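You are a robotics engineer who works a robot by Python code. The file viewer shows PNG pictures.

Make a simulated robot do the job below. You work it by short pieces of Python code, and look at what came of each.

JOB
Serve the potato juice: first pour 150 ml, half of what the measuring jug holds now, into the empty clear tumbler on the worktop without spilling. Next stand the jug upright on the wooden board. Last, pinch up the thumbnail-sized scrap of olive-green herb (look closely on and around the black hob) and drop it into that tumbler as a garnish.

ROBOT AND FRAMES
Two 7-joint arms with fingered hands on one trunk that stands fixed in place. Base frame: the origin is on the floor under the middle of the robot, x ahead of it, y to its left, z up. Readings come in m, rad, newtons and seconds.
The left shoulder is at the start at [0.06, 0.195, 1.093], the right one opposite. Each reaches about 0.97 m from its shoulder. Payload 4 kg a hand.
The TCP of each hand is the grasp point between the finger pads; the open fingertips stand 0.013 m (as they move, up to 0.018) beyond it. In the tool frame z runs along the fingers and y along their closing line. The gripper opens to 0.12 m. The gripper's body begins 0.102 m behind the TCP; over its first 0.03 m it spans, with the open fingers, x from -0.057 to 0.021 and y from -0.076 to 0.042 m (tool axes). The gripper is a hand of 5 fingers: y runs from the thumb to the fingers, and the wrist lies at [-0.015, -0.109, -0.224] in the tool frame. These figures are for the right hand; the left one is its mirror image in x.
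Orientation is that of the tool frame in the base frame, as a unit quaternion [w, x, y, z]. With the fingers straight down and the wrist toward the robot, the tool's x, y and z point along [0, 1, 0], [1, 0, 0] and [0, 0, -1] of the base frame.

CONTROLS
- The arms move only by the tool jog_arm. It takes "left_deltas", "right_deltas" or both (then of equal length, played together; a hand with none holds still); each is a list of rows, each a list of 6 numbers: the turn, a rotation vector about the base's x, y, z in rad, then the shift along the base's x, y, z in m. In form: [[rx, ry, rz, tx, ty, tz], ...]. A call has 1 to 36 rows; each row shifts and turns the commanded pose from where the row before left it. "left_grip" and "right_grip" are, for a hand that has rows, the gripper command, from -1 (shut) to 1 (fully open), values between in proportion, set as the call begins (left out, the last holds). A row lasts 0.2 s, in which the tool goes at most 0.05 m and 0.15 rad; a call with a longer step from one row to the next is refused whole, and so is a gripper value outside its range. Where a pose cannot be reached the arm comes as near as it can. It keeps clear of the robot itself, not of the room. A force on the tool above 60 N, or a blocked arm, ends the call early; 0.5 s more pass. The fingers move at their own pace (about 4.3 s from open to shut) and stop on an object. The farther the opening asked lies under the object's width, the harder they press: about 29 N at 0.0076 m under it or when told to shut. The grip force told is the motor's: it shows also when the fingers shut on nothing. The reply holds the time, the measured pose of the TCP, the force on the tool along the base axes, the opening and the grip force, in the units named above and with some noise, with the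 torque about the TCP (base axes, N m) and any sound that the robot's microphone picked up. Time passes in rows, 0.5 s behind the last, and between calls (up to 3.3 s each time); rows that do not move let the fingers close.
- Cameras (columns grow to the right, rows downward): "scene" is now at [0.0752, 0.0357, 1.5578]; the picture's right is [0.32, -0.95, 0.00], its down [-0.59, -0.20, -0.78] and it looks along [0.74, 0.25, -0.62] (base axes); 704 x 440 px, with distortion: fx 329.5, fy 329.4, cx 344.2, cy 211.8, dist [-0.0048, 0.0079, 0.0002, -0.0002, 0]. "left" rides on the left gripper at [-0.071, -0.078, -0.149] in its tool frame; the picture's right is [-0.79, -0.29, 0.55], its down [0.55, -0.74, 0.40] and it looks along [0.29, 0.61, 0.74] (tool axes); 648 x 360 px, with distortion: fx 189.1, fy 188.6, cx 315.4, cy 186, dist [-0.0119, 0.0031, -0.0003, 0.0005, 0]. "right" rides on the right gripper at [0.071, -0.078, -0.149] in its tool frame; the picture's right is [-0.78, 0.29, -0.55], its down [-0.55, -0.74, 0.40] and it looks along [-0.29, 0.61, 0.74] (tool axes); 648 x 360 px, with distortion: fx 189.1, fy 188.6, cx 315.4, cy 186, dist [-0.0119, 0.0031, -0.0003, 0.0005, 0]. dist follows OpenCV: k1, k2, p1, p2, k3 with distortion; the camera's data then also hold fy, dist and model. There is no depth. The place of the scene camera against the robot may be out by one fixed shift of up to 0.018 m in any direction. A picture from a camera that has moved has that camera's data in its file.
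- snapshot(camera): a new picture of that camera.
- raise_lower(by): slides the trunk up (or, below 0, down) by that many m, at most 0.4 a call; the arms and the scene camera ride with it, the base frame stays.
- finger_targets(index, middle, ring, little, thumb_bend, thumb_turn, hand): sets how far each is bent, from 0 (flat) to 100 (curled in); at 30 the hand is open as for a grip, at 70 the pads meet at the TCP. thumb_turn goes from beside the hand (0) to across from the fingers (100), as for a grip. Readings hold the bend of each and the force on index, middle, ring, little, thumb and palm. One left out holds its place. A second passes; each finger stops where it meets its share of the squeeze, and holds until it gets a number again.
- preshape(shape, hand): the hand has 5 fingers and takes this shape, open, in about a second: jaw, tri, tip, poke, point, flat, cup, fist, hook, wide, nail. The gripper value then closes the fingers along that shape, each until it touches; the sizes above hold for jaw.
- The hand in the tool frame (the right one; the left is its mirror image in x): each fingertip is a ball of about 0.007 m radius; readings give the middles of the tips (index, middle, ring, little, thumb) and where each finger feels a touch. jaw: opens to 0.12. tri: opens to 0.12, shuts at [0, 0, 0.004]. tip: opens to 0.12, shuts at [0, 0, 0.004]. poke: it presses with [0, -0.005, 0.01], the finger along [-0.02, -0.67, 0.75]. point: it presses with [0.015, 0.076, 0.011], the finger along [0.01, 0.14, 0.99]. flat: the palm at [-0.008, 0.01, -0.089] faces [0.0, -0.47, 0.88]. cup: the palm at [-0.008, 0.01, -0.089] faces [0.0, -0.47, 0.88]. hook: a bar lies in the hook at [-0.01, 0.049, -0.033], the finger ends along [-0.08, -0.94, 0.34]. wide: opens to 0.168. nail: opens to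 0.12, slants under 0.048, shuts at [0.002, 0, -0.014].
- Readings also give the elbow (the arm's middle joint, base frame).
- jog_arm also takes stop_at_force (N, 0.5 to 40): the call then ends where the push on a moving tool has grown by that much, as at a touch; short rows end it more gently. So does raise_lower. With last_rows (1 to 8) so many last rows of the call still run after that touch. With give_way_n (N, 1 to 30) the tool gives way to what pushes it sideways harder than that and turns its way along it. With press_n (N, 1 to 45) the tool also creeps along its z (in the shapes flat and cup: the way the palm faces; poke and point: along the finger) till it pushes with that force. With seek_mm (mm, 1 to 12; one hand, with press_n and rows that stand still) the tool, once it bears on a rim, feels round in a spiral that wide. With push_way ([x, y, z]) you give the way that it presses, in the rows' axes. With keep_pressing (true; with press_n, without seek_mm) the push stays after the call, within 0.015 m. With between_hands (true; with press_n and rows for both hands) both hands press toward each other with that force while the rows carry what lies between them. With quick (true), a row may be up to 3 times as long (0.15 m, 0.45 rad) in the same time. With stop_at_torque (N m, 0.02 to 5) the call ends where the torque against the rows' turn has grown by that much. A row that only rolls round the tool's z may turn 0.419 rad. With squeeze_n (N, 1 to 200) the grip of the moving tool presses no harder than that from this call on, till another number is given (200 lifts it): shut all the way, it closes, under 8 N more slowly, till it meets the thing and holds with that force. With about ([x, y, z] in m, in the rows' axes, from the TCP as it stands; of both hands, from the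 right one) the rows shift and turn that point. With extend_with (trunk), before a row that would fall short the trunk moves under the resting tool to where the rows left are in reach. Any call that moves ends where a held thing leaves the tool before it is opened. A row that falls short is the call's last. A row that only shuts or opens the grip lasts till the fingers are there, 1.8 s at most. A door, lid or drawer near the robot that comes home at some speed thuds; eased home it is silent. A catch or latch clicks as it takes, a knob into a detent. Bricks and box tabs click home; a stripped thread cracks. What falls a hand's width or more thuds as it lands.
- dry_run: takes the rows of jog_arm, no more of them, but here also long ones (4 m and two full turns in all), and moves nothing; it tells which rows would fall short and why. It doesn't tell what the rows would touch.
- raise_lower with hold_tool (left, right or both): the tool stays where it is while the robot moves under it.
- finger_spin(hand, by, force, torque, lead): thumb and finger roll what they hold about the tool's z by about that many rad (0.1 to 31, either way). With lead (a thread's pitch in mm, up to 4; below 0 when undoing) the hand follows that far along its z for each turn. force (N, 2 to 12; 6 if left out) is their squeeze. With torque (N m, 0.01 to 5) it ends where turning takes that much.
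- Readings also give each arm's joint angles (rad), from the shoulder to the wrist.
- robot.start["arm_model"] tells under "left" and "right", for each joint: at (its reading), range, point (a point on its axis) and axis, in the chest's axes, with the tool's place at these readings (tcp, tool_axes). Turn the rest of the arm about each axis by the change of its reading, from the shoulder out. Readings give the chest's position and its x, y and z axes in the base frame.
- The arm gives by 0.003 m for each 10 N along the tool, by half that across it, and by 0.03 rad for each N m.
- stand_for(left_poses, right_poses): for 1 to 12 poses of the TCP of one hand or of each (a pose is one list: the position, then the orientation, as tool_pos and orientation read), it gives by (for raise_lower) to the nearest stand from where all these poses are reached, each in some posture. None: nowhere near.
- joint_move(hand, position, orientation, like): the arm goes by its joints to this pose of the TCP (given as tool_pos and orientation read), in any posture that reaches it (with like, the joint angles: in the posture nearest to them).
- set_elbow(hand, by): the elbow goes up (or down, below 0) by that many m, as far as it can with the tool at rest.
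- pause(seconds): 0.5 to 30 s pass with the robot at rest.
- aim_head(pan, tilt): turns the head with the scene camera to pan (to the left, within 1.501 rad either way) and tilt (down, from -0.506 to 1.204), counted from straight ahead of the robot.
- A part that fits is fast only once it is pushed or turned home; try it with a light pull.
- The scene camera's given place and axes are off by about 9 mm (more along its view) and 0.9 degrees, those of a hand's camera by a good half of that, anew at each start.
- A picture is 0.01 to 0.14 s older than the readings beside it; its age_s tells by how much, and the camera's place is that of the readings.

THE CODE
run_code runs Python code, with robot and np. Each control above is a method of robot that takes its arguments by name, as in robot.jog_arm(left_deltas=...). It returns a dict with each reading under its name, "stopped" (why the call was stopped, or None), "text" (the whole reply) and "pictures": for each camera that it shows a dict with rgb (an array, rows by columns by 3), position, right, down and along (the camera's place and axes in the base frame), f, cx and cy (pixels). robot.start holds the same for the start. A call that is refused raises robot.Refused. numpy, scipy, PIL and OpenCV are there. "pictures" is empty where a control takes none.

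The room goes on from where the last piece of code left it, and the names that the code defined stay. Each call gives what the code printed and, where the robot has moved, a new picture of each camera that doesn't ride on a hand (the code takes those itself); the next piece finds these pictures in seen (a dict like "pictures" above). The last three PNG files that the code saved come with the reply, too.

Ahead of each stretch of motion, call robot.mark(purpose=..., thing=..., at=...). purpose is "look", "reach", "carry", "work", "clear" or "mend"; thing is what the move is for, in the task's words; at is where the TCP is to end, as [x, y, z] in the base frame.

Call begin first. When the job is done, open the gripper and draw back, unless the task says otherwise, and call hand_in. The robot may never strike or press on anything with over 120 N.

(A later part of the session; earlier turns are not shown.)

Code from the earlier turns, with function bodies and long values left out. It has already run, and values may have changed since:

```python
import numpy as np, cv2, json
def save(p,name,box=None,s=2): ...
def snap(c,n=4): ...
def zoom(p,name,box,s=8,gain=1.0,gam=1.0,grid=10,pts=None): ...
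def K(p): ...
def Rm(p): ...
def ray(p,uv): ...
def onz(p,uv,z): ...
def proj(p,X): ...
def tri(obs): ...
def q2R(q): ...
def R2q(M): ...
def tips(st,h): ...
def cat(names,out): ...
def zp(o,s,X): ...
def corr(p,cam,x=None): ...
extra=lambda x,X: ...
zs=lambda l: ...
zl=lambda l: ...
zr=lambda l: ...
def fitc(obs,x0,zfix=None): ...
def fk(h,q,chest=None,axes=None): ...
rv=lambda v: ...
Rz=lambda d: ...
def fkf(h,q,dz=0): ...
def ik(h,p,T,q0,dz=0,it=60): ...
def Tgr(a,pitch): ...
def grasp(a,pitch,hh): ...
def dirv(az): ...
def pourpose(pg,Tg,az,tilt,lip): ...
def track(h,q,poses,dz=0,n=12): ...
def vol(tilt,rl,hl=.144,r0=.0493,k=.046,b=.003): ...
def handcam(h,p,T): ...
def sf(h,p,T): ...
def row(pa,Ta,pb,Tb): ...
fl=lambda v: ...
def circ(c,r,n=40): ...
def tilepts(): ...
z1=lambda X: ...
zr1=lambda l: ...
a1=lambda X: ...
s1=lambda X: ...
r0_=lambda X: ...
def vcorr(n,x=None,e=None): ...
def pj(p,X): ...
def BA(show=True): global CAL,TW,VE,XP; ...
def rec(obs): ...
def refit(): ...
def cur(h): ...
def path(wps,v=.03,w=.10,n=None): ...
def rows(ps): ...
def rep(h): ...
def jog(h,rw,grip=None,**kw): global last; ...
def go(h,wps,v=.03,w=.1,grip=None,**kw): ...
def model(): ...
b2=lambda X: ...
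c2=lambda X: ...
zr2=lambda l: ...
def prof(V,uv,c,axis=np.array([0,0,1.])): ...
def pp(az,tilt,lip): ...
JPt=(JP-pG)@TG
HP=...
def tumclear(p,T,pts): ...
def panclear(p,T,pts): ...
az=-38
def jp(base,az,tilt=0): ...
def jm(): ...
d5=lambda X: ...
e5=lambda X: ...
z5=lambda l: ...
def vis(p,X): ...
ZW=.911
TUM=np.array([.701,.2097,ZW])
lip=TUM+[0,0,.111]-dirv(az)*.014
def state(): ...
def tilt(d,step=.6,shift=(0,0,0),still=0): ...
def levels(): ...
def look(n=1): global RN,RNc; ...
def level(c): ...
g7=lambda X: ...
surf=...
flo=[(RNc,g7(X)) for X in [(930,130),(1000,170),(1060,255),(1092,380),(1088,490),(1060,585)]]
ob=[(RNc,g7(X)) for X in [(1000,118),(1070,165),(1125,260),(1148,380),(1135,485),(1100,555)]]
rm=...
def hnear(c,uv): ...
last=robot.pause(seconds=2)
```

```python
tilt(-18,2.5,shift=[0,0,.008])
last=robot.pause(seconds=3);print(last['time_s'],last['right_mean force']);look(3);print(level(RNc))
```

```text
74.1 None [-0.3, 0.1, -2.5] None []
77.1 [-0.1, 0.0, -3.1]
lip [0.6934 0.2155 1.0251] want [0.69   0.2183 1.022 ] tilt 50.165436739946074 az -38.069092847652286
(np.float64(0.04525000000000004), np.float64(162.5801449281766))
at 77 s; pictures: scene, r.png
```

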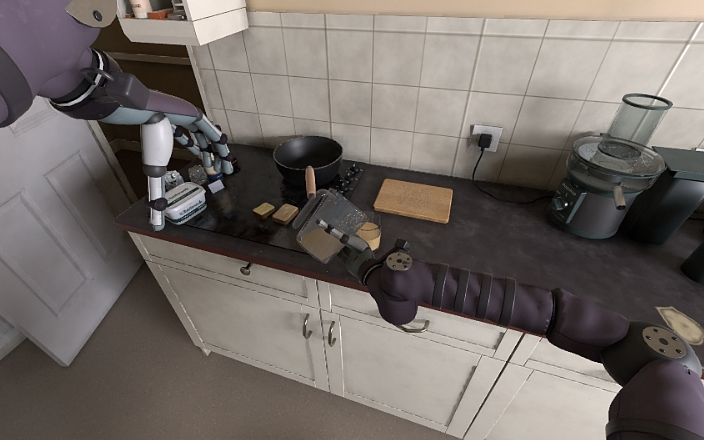

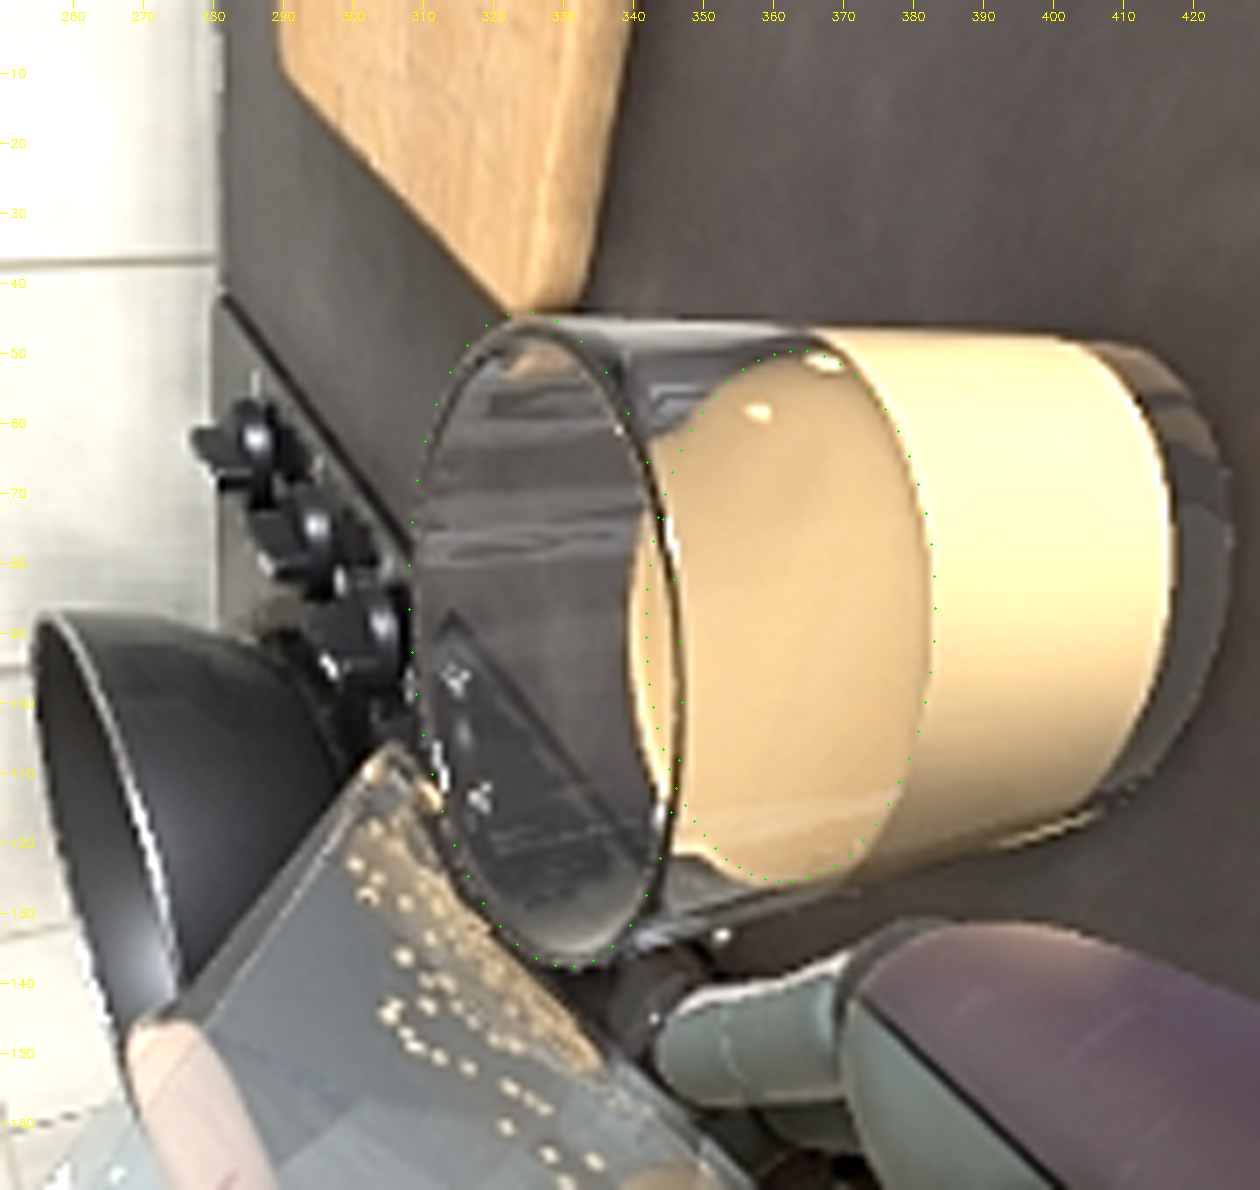

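```python
print({k:XP[k] for k in XP if k.startswith('b_')})
cb=onz(RNc,g7((583,300)),ZW);print(cb,prof(RNc,g7((535,300)),cb))
ZB=.925;BP=np.array([.932,.118,ZB])
wps=[pp(az,33,lip+[0,0,.065]-dirv(az)*.012),jp([.655,.235,ZW+.128],-45,8),jp([.80,.165,ZW+.122],-60),jp(BP+[0,0,.028],-72)]
ps=path([cur('right')]+wps,.018,.07);print(len(ps))
cl=np.array([[tumclear(p,T,JPt),tumclear(p,T,HP),panclear(p,T,np.vstack([JPt,HP]))] for p,T in ps]);print(cl.T)
d=robot.dry_run(right_deltas=rows(ps)+[[0,0,0,0,0,-.03]])['text'];print(d)
if cl[6:].min()>.018 and cl.min()>.008 and 'every row' in d:
    robot.mark(purpose='carry',thing='measuring jug onto the wooden board',at=fl(jp(BP,-72)[0]))
    jog('right',rows(ps));rep('right');print(ps[-1][0])
    R7=snap('right');R7c=corr(R7,'right');S7=snap('scene');L7=snap('left');S7c,L7c=corr(S7,'scene'),corr(L7,'left')
    zoom(R7c,'r2.png',(190,80,490,360),4,1.3,.9,pts=vis(R7c,jm()))
    zoom(S7c,'s.png',(360,130,480,240),10,1.4,.8,pts=vis(S7c,jm()))
    zoom(L7c,'l.png',(325,30,425,130),10,1.4,.8,pts=vis(L7c,jm()))
```

```text
{'b_fl': array([1.0283, 0.2349, 0.9231]), 'b_fr': array([1.0254, 0.0039, 0.9247]), 'b_nl': array([0.8618, 0.2345, 0.9205]), 'b_nr': array([0.8478, 0.0074, 0.9297])}
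[0.8544 0.2262 0.911 ] [0.0003 0.012 ]
32
[[0.0136 0.0181 0.0271 0.0384 0.046  0.0515 0.0542 0.0506 0.041  0.0252
  0.0184 0.0255 0.029  0.03   0.0308 0.033  0.0362 0.0352 0.0342 0.0328
  0.0318 0.0373 0.0471 0.0591 0.0725 0.0868 0.1012 0.1151 0.1287 0.1421
  0.1509 0.1554]
 [0.0081 0.0101 0.0129 0.0171 0.0253 0.0317 0.0296 0.0277 0.0142 0.0243
  0.0361 0.0451 0.0498 0.052  0.0549 0.061  0.0718 0.0859 0.1019 0.1087
  0.1067 0.1049 0.1038 0.1035 0.1037 0.1054 0.109  0.1146 0.1223 0.1304
  0.1364 0.1396]
 [0.0647 0.0653 0.0666 0.0681 0.0691 0.0707 0.0703 0.0728 0.0761 0.0762
  0.077  0.08   0.084  0.0878 0.0921 0.0976 0.1037 0.0984 0.0968 0.099
  0.1045 0.1123 0.1216 0.131  0.1404 0.15   0.1596 0.1689 0.178  0.1869
  0.1928 0.1956]]
every row is in reach
right fingertips at the last pose, as now bent (base frame): [[0.983, 0.088, 1.007], [0.982, 0.092, 0.99], [0.98, 0.087, 0.974], [0.971, 0.068, 0.959], [0.889, 0.167, 1.001]]
at 77 s; pictures: scene
```

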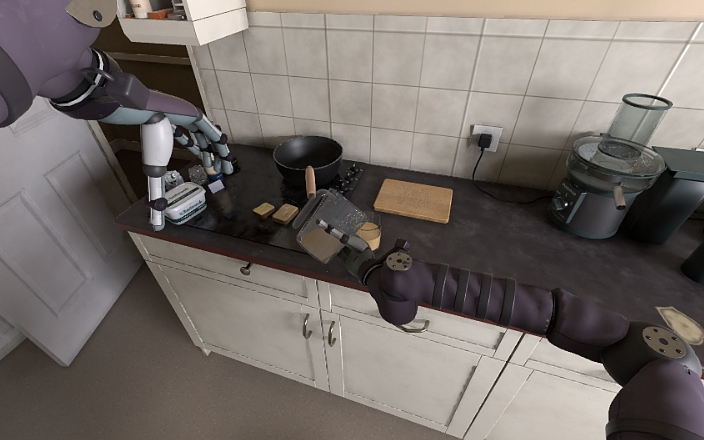

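```python
ZB=.924;BP=np.array([.932,.118,ZB])
wps=[pp(az,33,lip+[0,0,.08]-dirv(az)*.016),jp([.645,.235,ZW+.138],-45,8),jp([.80,.165,ZW+.125],-60),jp(BP+[0,0,.025],-72)]
ps=path([cur('right')]+wps,.018,.07);print(len(ps))
cl=np.array([[tumclear(p,T,JPt),tumclear(p,T,HP),panclear(p,T,np.vstack([JPt,HP]))] for p,T in ps]);print(cl[6:].min(0),cl[:6].T)
d=robot.dry_run(right_deltas=rows(ps)+[[0,0,0,0,0,-.03]])['text'];print(d)
if cl[6:].min()>.018 and cl.min()>.008 and 'every row' in d:
    robot.mark(purpose='carry',thing='measuring jug onto the wooden board',at=fl(jp(BP,-72)[0]))
    jog('right',rows(ps));rep('right');print(ps[-1][0])
    R7=snap('right');R7c=corr(R7,'right');S7=snap('scene');L7=snap('left');S7c,L7c=corr(S7,'scene'),corr(L7,'left')
    zoom(R7c,'r2.png',(190,80,490,360),4,1.3,.9,pts=vis(R7c,jm()))
    zoom(S7c,'s.png',(360,130,480,240),10,1.4,.8,pts=vis(S7c,jm()))
    zoom(L7c,'l.png',(325,30,425,130),10,1.4,.8,pts=vis(L7c,jm()))
```

```text
33
[0.0309 0.0285 0.0724] [[0.0136 0.0198 0.0318 0.0458 0.0564 0.0632]
 [0.0081 0.0105 0.0141 0.0244 0.0373 0.0394]
 [0.0647 0.0654 0.0675 0.0683 0.0711 0.0712]]
every row is in reach
right fingertips at the last pose, as now bent (base frame): [[0.983, 0.088, 1.003], [0.982, 0.092, 0.986], [0.98, 0.087, 0.97], [0.971, 0.068, 0.955], [0.889, 0.167, 0.997]]
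t 84.0 stopped None {}
  tool_pos [0.9295, 0.1284, 1.0255]
  orientation [-0.29, 0.651, 0.309, 0.63]
  force [-0.1, 0.0, -2.8]
  wrist_torque [0.04, -0.02, 0.01]
  width 0.1072
  grip_force 29.1
  bend [31.0, 33.0, 32.0, 30.0, 35.0, 97.0]
  finger forces [32.6, 18.6, 2.6, 7.3, 58.8, 0.0]
  joint angles [-0.07, 1.421, 0.749, 0.784, 0.134, -0.511, 0.342]
  elbow [0.409, -0.1581, 1.1338]
  right_touch [[0.0086, 0.0629, -0.0378], [-0.0098, 0.0581, 0.0043], [-0.027, 0.0592, 0.0006], [-0.0438, 0.0532, -0.0397], [0.0023, -0.0476, -0.0243]]
  right joints allow a turn about the tool's z of [0.175, -0.873]
[0.9306 0.1287 1.0251]
at 84 s; pictures: scene, r2.png, s.png, l.png
```

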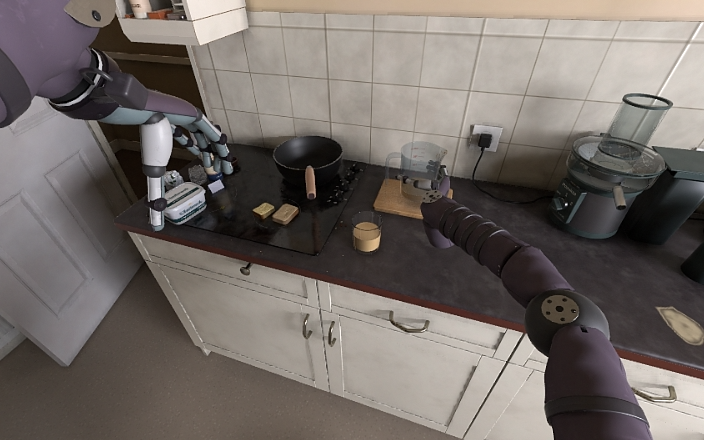

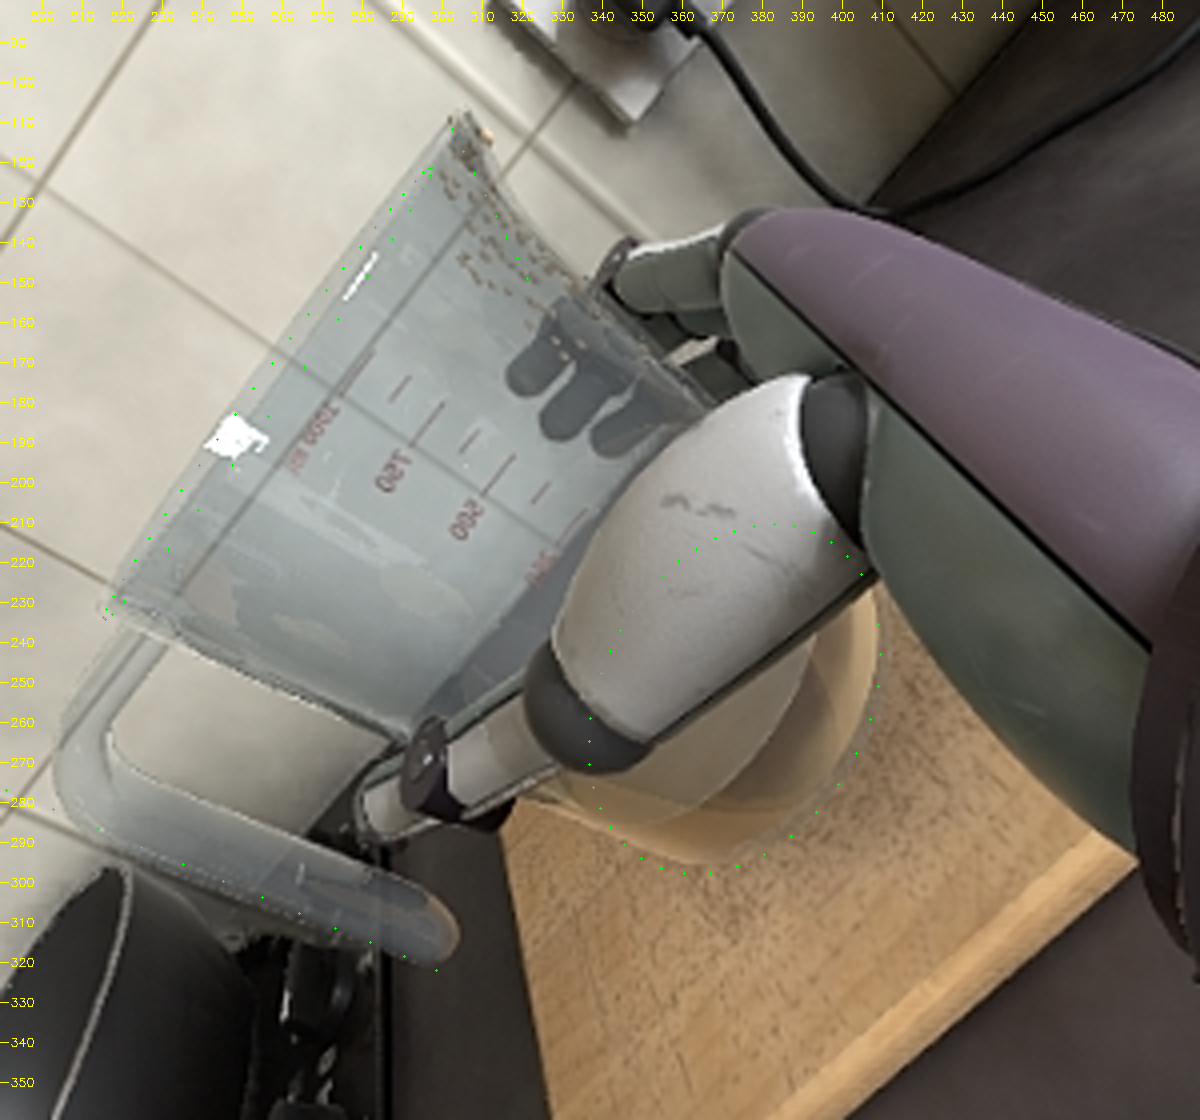

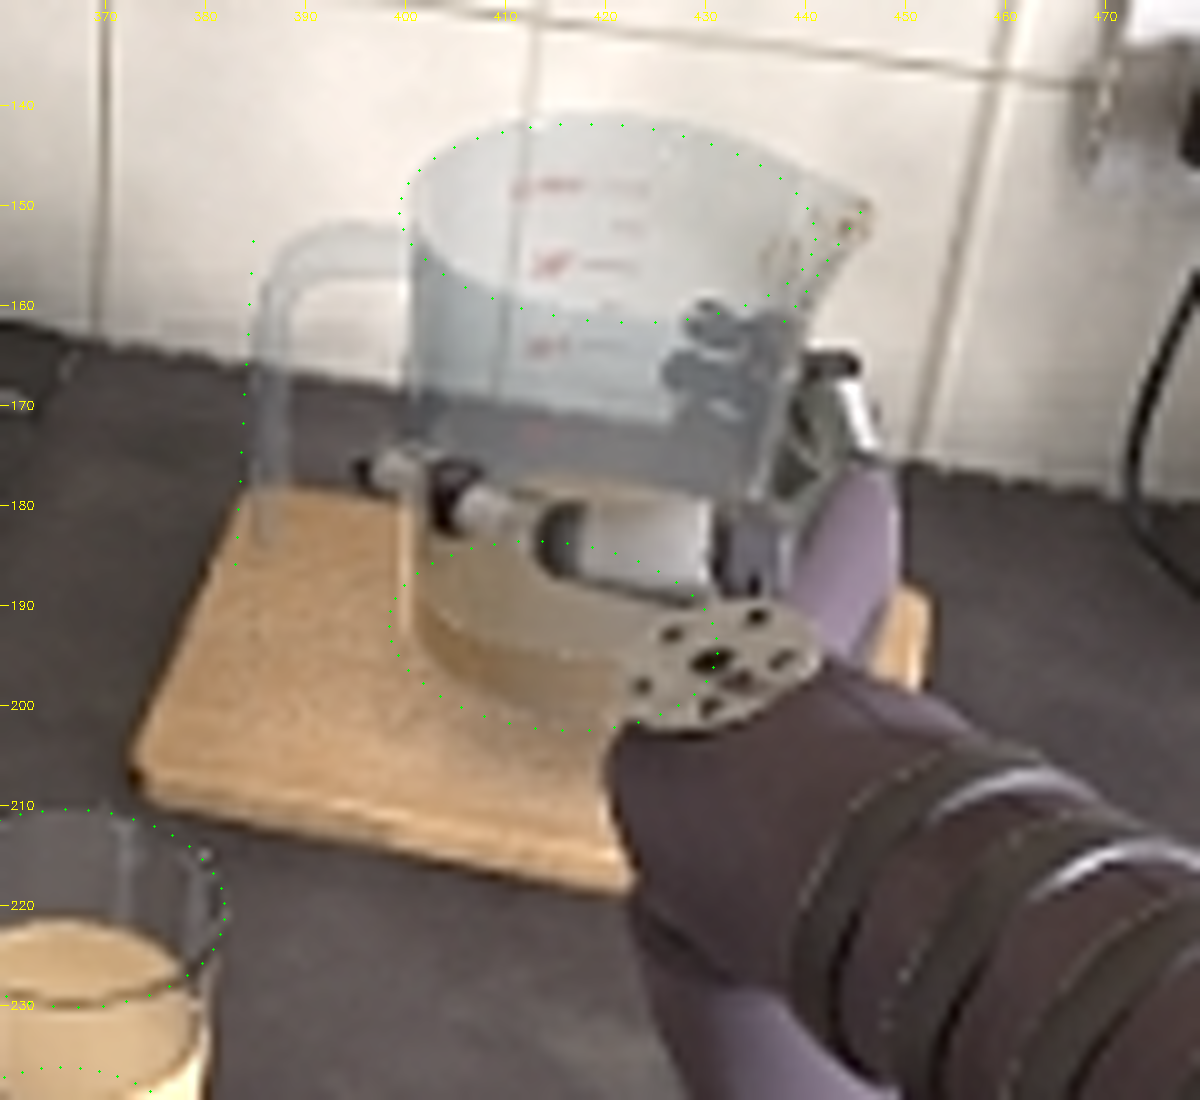

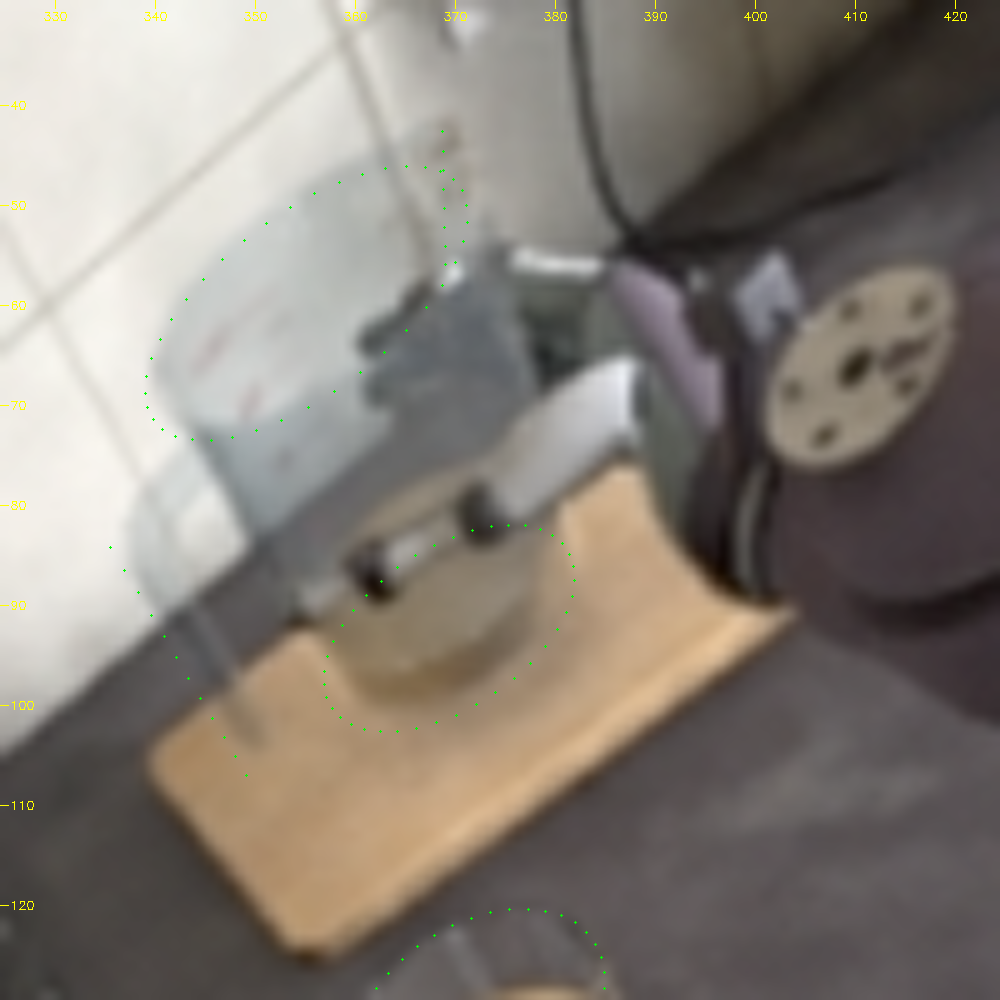

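```python
jog('right',[[0,0,0,.0008,0,-.005]]*4+[[0,0,0,0,0,-.0015]]*10,stop_at_force=3);rep('right')
```

```text
t 87.0 stopped stopped in row 12 (right hand): the force on the tool changed by as much as was asked; the commanded pose now lies on the row's line, as far along as the tool got {}
  tool_pos [0.9345, 0.1283, 0.9977]
  orientation [-0.289, 0.652, 0.309, 0.629]
  force [1.0, -0.6, -1.2]
  wrist_torque [0.05, -0.02, -0.03]
  width 0.1071
  grip_force 29.2
  bend [31.0, 33.0, 32.0, 31.0, 35.0, 97.0]
  finger forces [34.0, 18.2, 2.1, 5.5, 57.6, 0.0]
  joint angles [-0.079, 1.491, 0.754, 0.716, 0.058, -0.497, 0.393]
  elbow [0.4096, -0.1419, 1.114]
  right_touch [[0.0086, 0.0631, -0.0395], [-0.0093, 0.0578, 0.0046], [-0.0266, 0.0592, -0.0002], [-0.0439, 0.052, -0.0399], [0.0024, -0.0465, -0.0239]]
  right joints allow a turn about the tool's z of [0.175, -0.698]
  stopped in row 12 (right hand) the force on the tool changed by as much as was asked; the commanded pose now lies on the row's line, as far along as the tool got
at 87 s; pictures: scene
```

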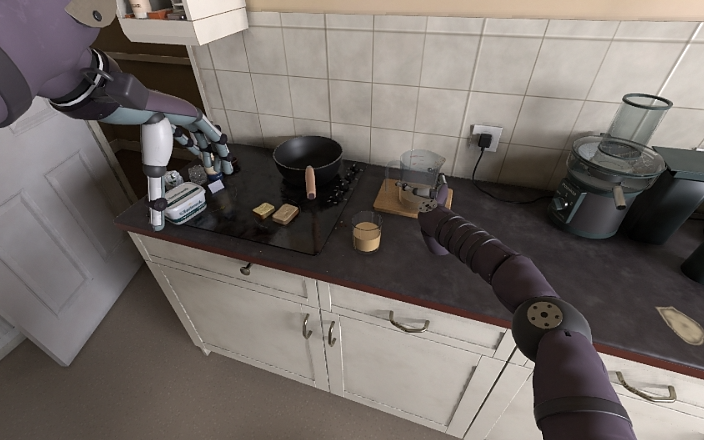

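```python
p,T=cur('right')
rest=np.array([.66,-.17,1.10])
wps=[(p+T@np.array([0,.006,-.05])+[0,0,.004],T),(p+T@np.array([0,.012,-.13])+[0,0,.02],T),(rest,Tgr(42,10))]
ps=path([(p,T)]+wps,.025,.07);d=robot.dry_run(right_deltas=rows(ps))['text'];print(d)
robot.mark(purpose='clear',thing='measuring jug',at=fl(rest))
jog('right',[[0]*6]*2,grip=1);rep('right')
if last['right_width']>.15 and 'every row' in d:
    jog('right',rows(ps));rep('right')
S8=snap('scene',8);S8c=corr(S8,'scene')
zoom(S8c,'s.png',(325,135,485,275),8,1.4,.8)
zoom(S8c,'s2.png',(195,180,250,230),18,2,.8,grid=5)
HB=onz(S8c,(222.3,207),.917);print(HB)
def Tdn(yaw): return Rz(yaw)@np.array([[0,1,0],[1,0,0],[0,0,-1.]]).T
pl,Tl=cur('left')
for yaw in (0,15,30,45,60):
    q,e=ik('left',HB+[0,0,.005],Tdn(yaw),last['left_joint angles'],it=200)
    print(yaw,np.round(q,2),round(e,4),sf('left',HB+[0,0,.005],Tdn(yaw)),robot.dry_run(left_deltas=[row(pl,Tl,HB+[0,0,.1],Tdn(yaw)),[0,0,0,0,0,-.095]])['text'][:330])
```

```text
every row is in reach
right fingertips at the last pose, as now bent (base frame): [[0.706, -0.217, 1.106], [0.704, -0.214, 1.088], [0.699, -0.221, 1.073], [0.687, -0.239, 1.061], [0.624, -0.126, 1.101]]
t 88.7 stopped None {}
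  tool_pos [0.9344, 0.1269, 0.9967]
  orientation [-0.289, 0.652, 0.309, 0.629]
  force [0.3, -0.6, -0.3]
  wrist_torque [0.02, -0.02, 0.05]
  width 0.1677
  grip_force 0.1
  bend [17.0, 19.0, 17.0, 4.0, 0.0, 100.0]
  finger forces [0.0, 0.0, 0.0, 0.1, 0.0, 0.1]
  joint angles [-0.077, 1.491, 0.754, 0.721, 0.056, -0.501, 0.393]
  elbow [0.4096, -0.1419, 1.114]
  left_mean force [-0.23, -0.08, 0.11]
  right_mean force [0.11, -0.35, -0.63]
  right joints allow a turn about the tool's z of [0.175, -0.698]
t 92.9 stopped None {}
  tool_pos [0.6586, -0.1694, 1.1004]
  orientation [-0.232, 0.715, 0.274, 0.6]
  force [-0.2, 0.0, 0.2]
  wrist_torque [0.0, -0.01, 0.02]
  width 0.1677
  grip_force 0.0
  bend [17.0, 19.0, 17.0, 4.0, 0.0, 100.0]
  finger forces [0.0, 0.0, 0.0, 0.0, 0.1, 0.0]
  joint angles [0.712, 0.37, 0.881, 2.258, 0.197, -0.813, 0.714]
  elbow [0.1925, -0.3755, 1.3691]
  right joints allow a turn about the tool's z of [0.524, -5.934]
[0.7261 0.693  0.917 ]
0 [ 0.68  1.28  1.67  0.15 -1.56  1.15 -0.64] 0.0406 by: None left hand would fall short: row 1, 2 (row 1: the arm is stretched; short by 0.071 m and 0.0 rad; no clear posture reaches the last pose from here; it does with the tool turned by [0.367, -0.367, 0.0] rad about the base axes; with extend_with the robot looks for a place from which the rows are in reach)
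left fingertips at the las
15 [ 0.65  1.29  1.48  0.15 -1.55  1.05 -0.33] 0.0213 by: None left hand would fall short: row 1, 2 (row 1: the arm is stretched; short by 0.047 m and 0.017 rad; no clear posture reaches the last pose from here; it does with the tool turned by [0.454, -0.262, 0.0] rad about the base axes; with extend_with the robot looks for a place from which the rows are in reach)
left fingertips at the l
30 [ 0.69  1.27  1.25  0.3  -1.55  0.98  0.1 ] 0.0065 by: None left hand would fall short: row 1, 2 (row 1: the arm is stretched; short by 0.024 m and 0.017 rad; no clear posture reaches the last pose from here; it does with the tool turned by [0.14, -0.227, 0.0] rad about the base axes; with extend_with the robot looks for a place from which the rows are in reach)
left fingertips at the la
45 [ 0.68  1.24  1.02  0.39 -1.57  0.98  0.51] 0.001 by: None left hand would fall short: row 1, 2 (row 1: the arm is stretched; short by 0.019 m and 0.017 rad; another posture of the arm reaches the last pose; with extend_with the robot looks for a place from which the rows are in reach)
left fingertips at the last pose, as now bent (base frame): [[0.777, 0.736, 0.918], [0.765, 0.748, 0.9
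60 [ 0.59  1.27  0.83  0.29 -1.55  1.04  0.78] 0.007 by: None left hand would fall short: row 1, 2 (row 1: the arm is stretched; short by 0.022 m and 0.035 rad; no clear posture reaches the last pose from here; it does with the tool turned by [0.454, -0.262, 0.0] rad about the base axes; with extend_with the robot looks for a place from which the rows are in reach)
left fingertips at the l
at 93 s; pictures: scene, s.png, s2.png
```

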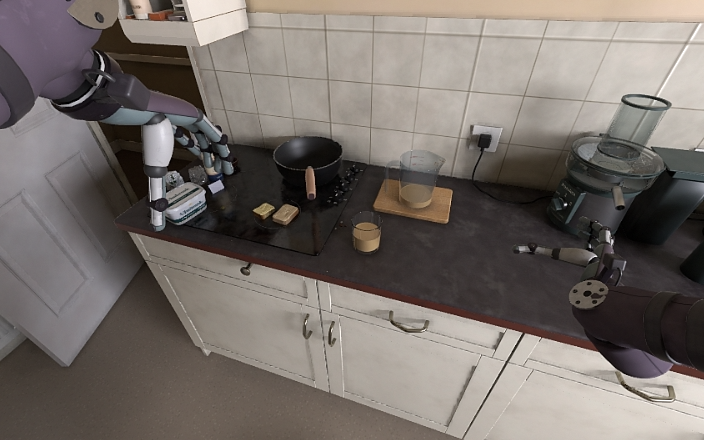

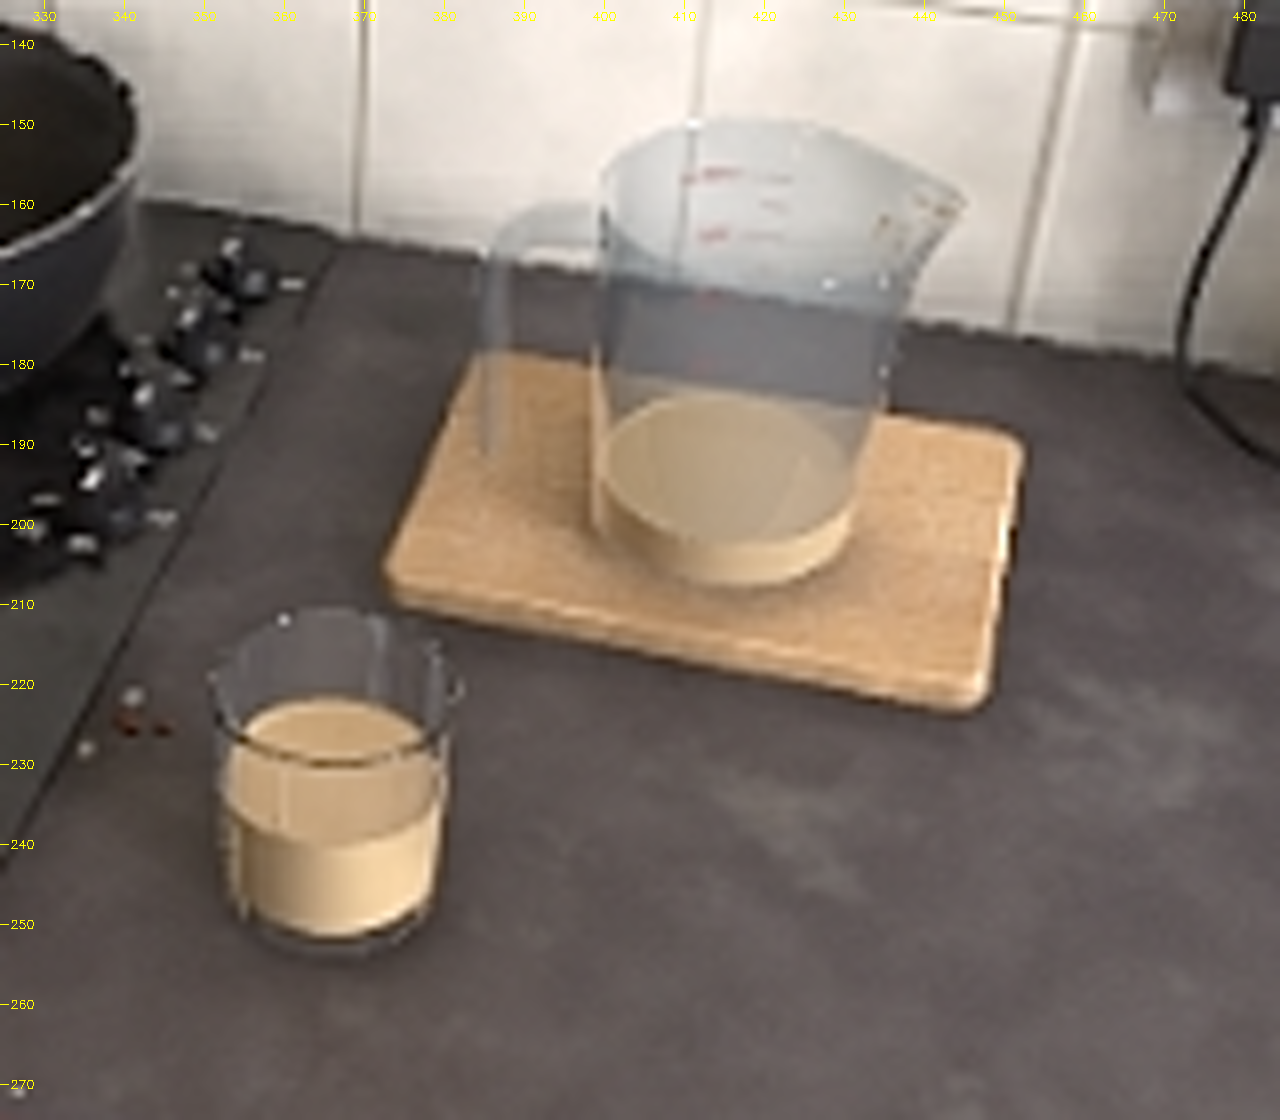

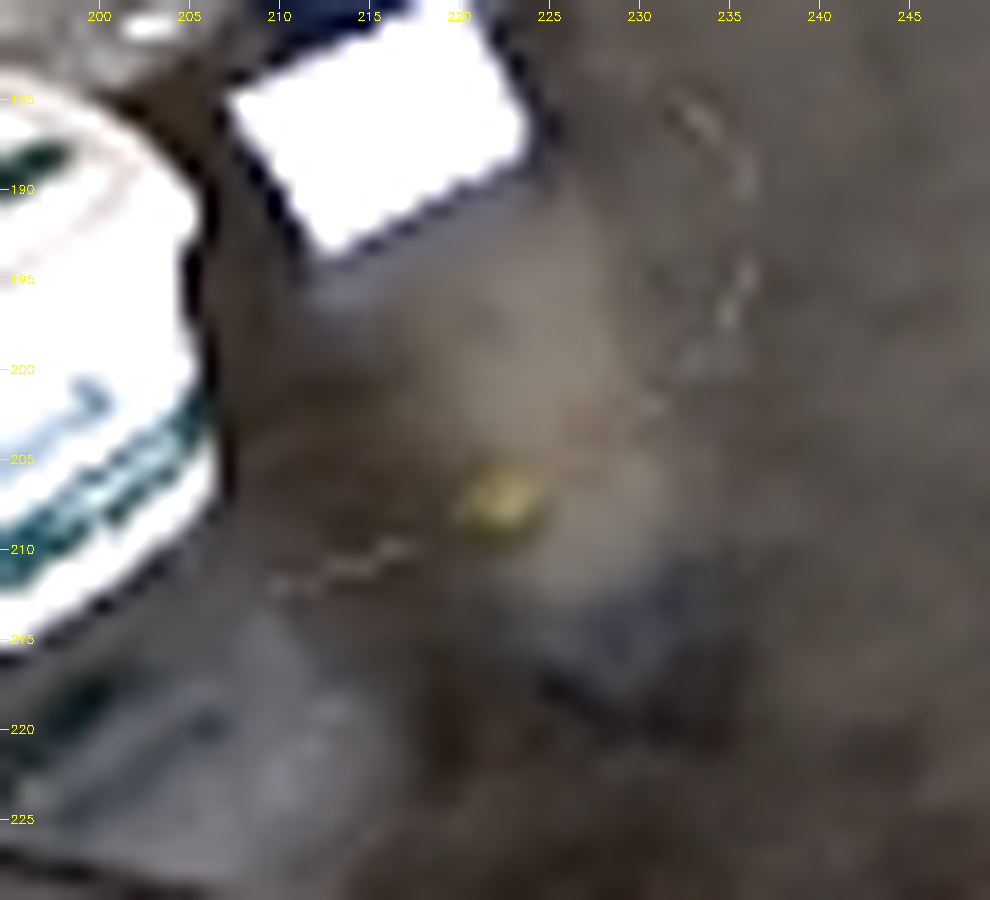

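```python
def Tle(yaw,pitch,side): return Tdn(yaw)@rv([-np.radians(pitch),0,0])@rv([0,-np.radians(side),0])
print(Tle(0,10,0)@[.015,-.109,-.224],Tle(0,0,10)@[.015,-.109,-.224])
print('door',onz(S8c,(68,367),0),onz(S8c,(140,265),0))
for yaw,pi,si in [(45,5,0),(45,8,0),(52,4,8),(58,4,12),(62,0,18),(30,8,0),(20,6,-12),(10,4,-20),(5,0,-28)]:
    T=Tle(yaw,pi,si);q,e=ik('left',HB+[0,0,.0],T,last['left_joint angles'],it=200)
    hv=HB+[-.028,-.021,.07]
    print(yaw,pi,si,np.round(q,2),round(e,4),robot.dry_run(left_deltas=[row(pl,Tl,hv,T),row(hv,T,HB+[0,0,.02],T),[0,0,0,0,0,-.02],[0,0,0,.008,.006,0],[0,0,0,.008,.006,0]])['text'].split('\n')[0][:130])
```

```text
[-0.1462  0.015   0.2017] [-0.109   0.0537  0.218 ]
door [0.3641 1.5955 0.    ] [0.9942 1.7769 0.    ]
45 5 0 [ 0.6   0.99  0.17  0.79 -0.97  0.6   0.72] 0.0 every row is in reach
45 8 0 [ 0.58  0.93  0.09  0.93 -1.06  0.48  0.88] 0.0 every row is in reach
52 4 8 [ 0.6   0.97  0.15  0.81 -0.87  0.56  0.83] 0.0 every row is in reach
58 4 12 [ 0.6   0.94  0.11  0.88 -0.92  0.51  1.03] 0.0 every row is in reach
62 0 18 [ 0.61  0.96  0.12  0.81 -0.74  0.55  0.96] 0.0002 every row is in reach
30 8 0 [ 0.61  0.95  0.14  0.79 -0.58  0.46  0.2 ] 0.0 every row is in reach
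20 6 -12 [ 0.6   0.95  0.17  0.83 -0.79  0.47  0.13] 0.0 every row is in reach
10 4 -20 [ 0.6   0.94  0.16  0.88 -0.82  0.44 -0.04] 0.0001 every row is in reach
5 0 -28 [ 0.57  0.93  0.13  0.93 -0.99  0.44 -0.01] 0.0002 every row is in reach
at 93 s; pictures: scene
```

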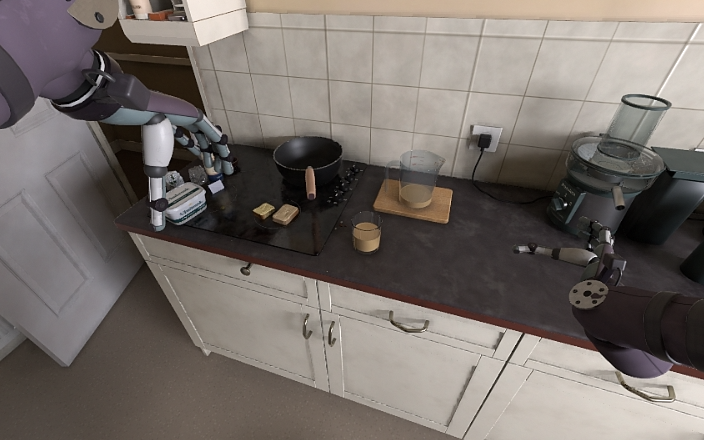

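```python
hv=HB+[-.025,-.022,.075];Th=Tle(42,5,0)
ps=path([cur('left'),(hv,Th)],.03,.07);d=robot.dry_run(left_deltas=rows(ps))['text'];print(len(ps),d)
if 'every row' in d:
    robot.mark(purpose='reach',thing='scrap of olive-green herb',at=fl(HB+[0,0,.005]))
    last=robot.preshape(shape='nail',hand='left');print(last['left_fingertips'],last['left_bend'])
    jog('left',rows(ps),grip=-.45);rep('left');print(last['left_fingertips'])
    L9=snap('left',8);L9c=corr(L9,'left');S9=snap('scene',4);S9c=corr(S9,'scene')
    zoom(L9c,'l.png',(0,0,648,360),2.3,1.4,.8,pts=vis(L9c,np.vstack([HB,tips(last,'left')])),grid=20)
    zoom(S9c,'s.png',(110,110,290,260),7,1.6,.8)
```

```text
23 every row is in reach
left fingertips at the last pose, as now bent (base frame): [[0.755, 0.712, 0.994], [0.743, 0.724, 0.994], [0.732, 0.737, 0.999], [0.722, 0.748, 1.017], [0.651, 0.626, 0.985]]
[[-0.0002, 0.0665, 0.0046], [0.0096, -0.0071, -0.0541], [0.0238, -0.0104, -0.0614], [0.0389, -0.0123, -0.0657], [-0.0003, -0.0668, 0.002]] [30.0, 92.0, 93.0, 92.0, 30.0, 97.0]
t 99.6 stopped None {}
  tool_pos [0.6999, 0.6714, 0.9931]
  orientation [0.019, 0.406, 0.913, 0.039]
  force [0.6, -0.1, 1.0]
  wrist_torque [0.03, -0.01, 0.02]
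  width 0.0324
  grip_force 0.0
  bend [67.0, 93.0, 95.0, 96.0, 47.0, 100.0]
  finger forces [0.1, 0.0, 0.1, 0.0, 0.1, 0.1]
  joint angles [0.553, 0.738, 0.115, 1.037, -0.869, 0.579, 0.674]
  elbow [0.2863, 0.4043, 1.2671]
  left joints allow a turn about the tool's z of [0.698, -0.873]
[[-0.0003, 0.0236, -0.0131], [0.0077, -0.0081, -0.0567], [0.0236, -0.0104, -0.0661], [0.0374, -0.0113, -0.0729], [0.0001, -0.0246, -0.0143]]
at 100 s; pictures: scene, l.png, s.png
```

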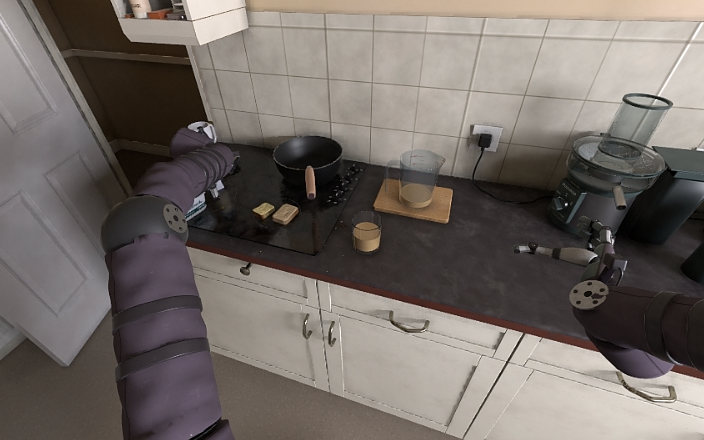

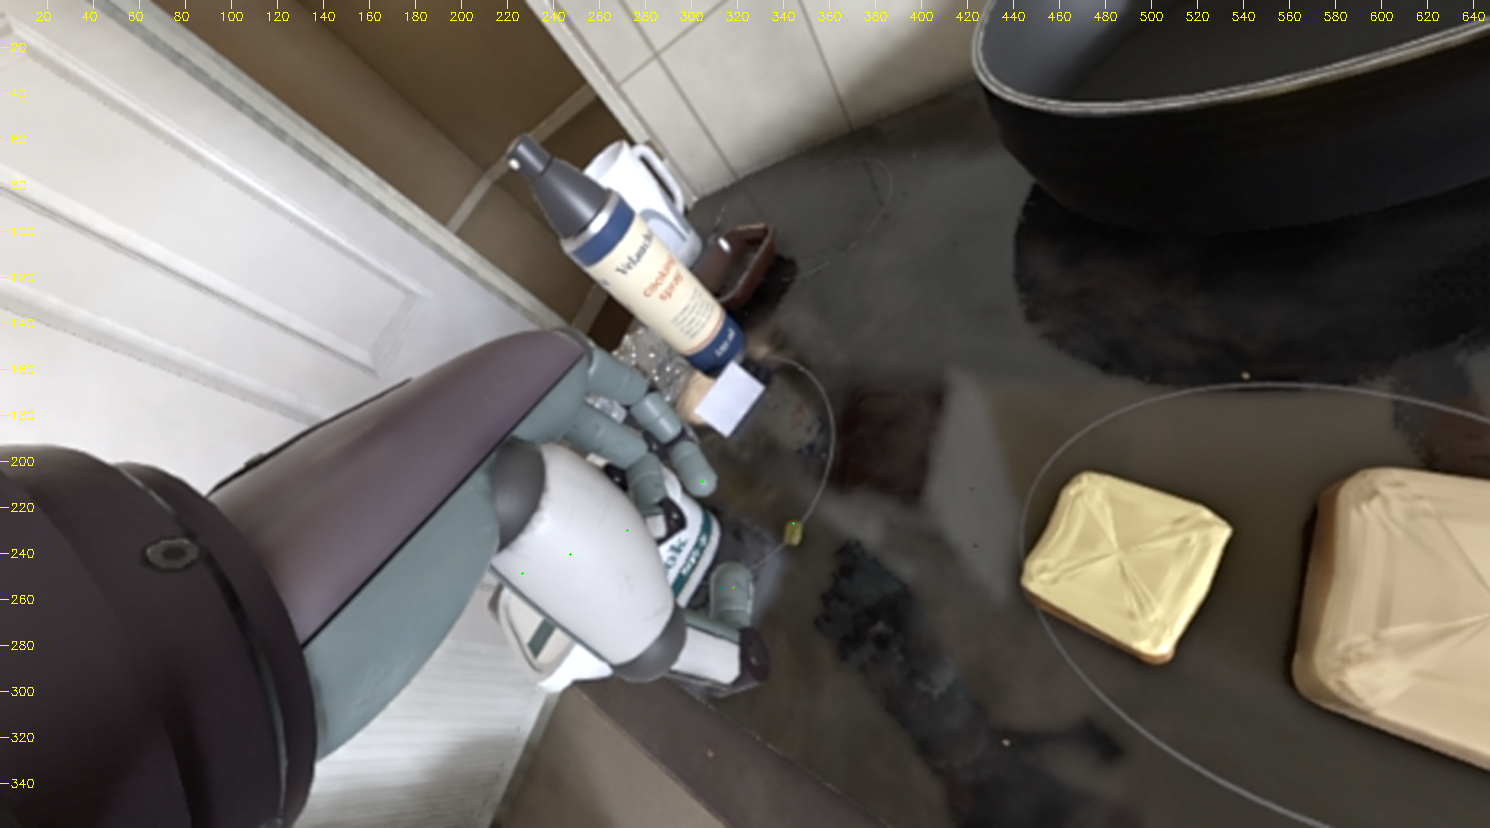

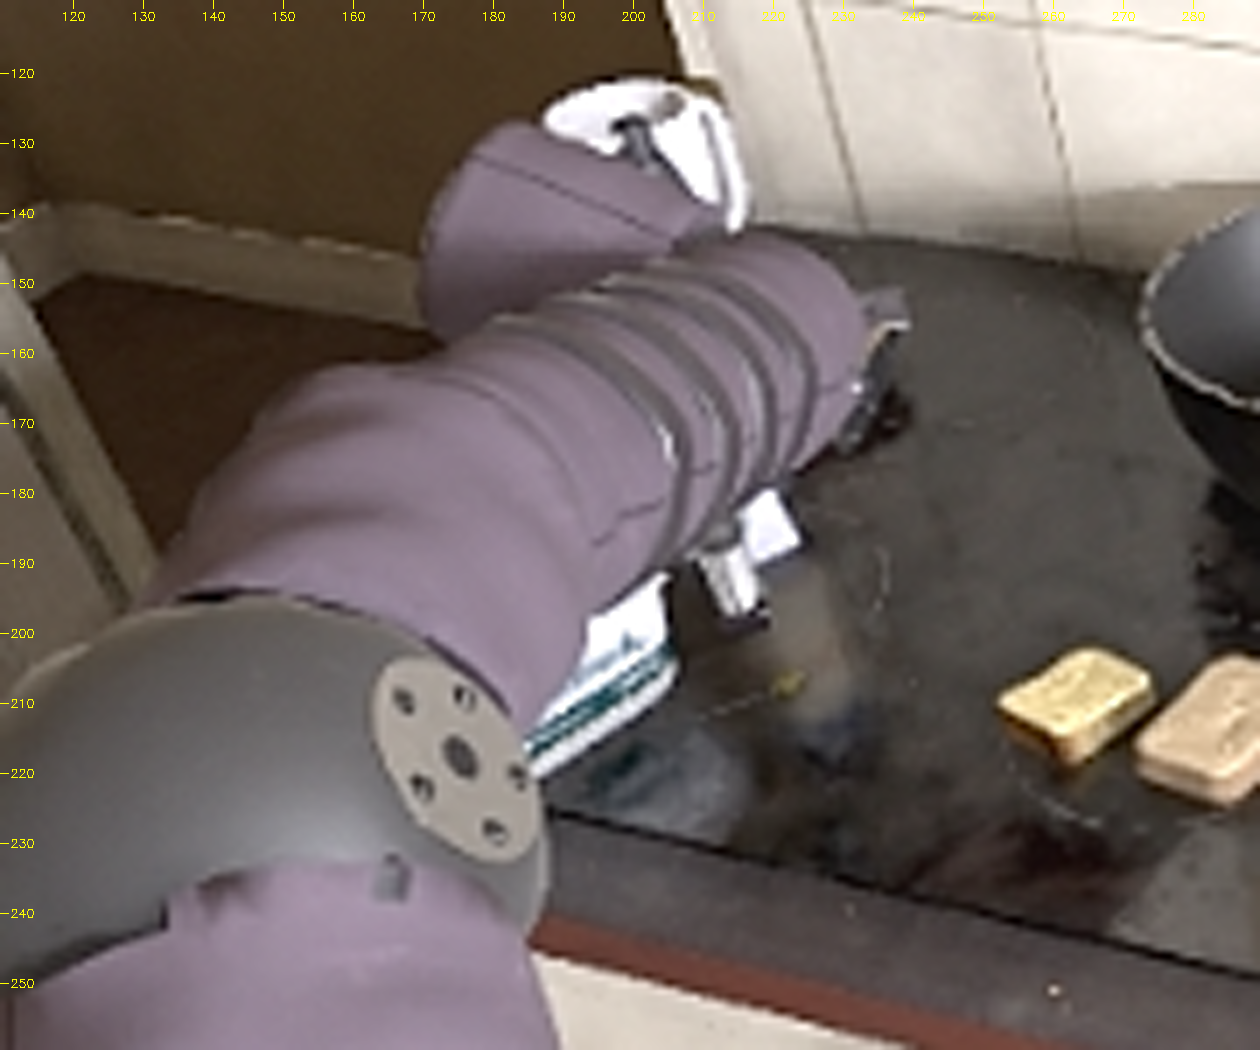

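```python
L9=snap('left',16);L9c=corr(L9,'left')
zoom(L9c,'l.png',(325,212,365,252),24,2.2,.9,grid=5)
zoom(L9c,'l2.png',(260,140,400,340),6,1.8,.9,pts=vis(L9c,np.vstack([HB,tips(last,'left')])))
zoom(L9c,'l3.png',(240,0,440,110),6,1.3,.9,pts=vis(L9c,np.array(list(tilepts().values()))))
print(L9c['position'])
```

```text
[0.6813 0.5543 1.1403]
at 100 s; pictures: l.png, l2.png, l3.png
```

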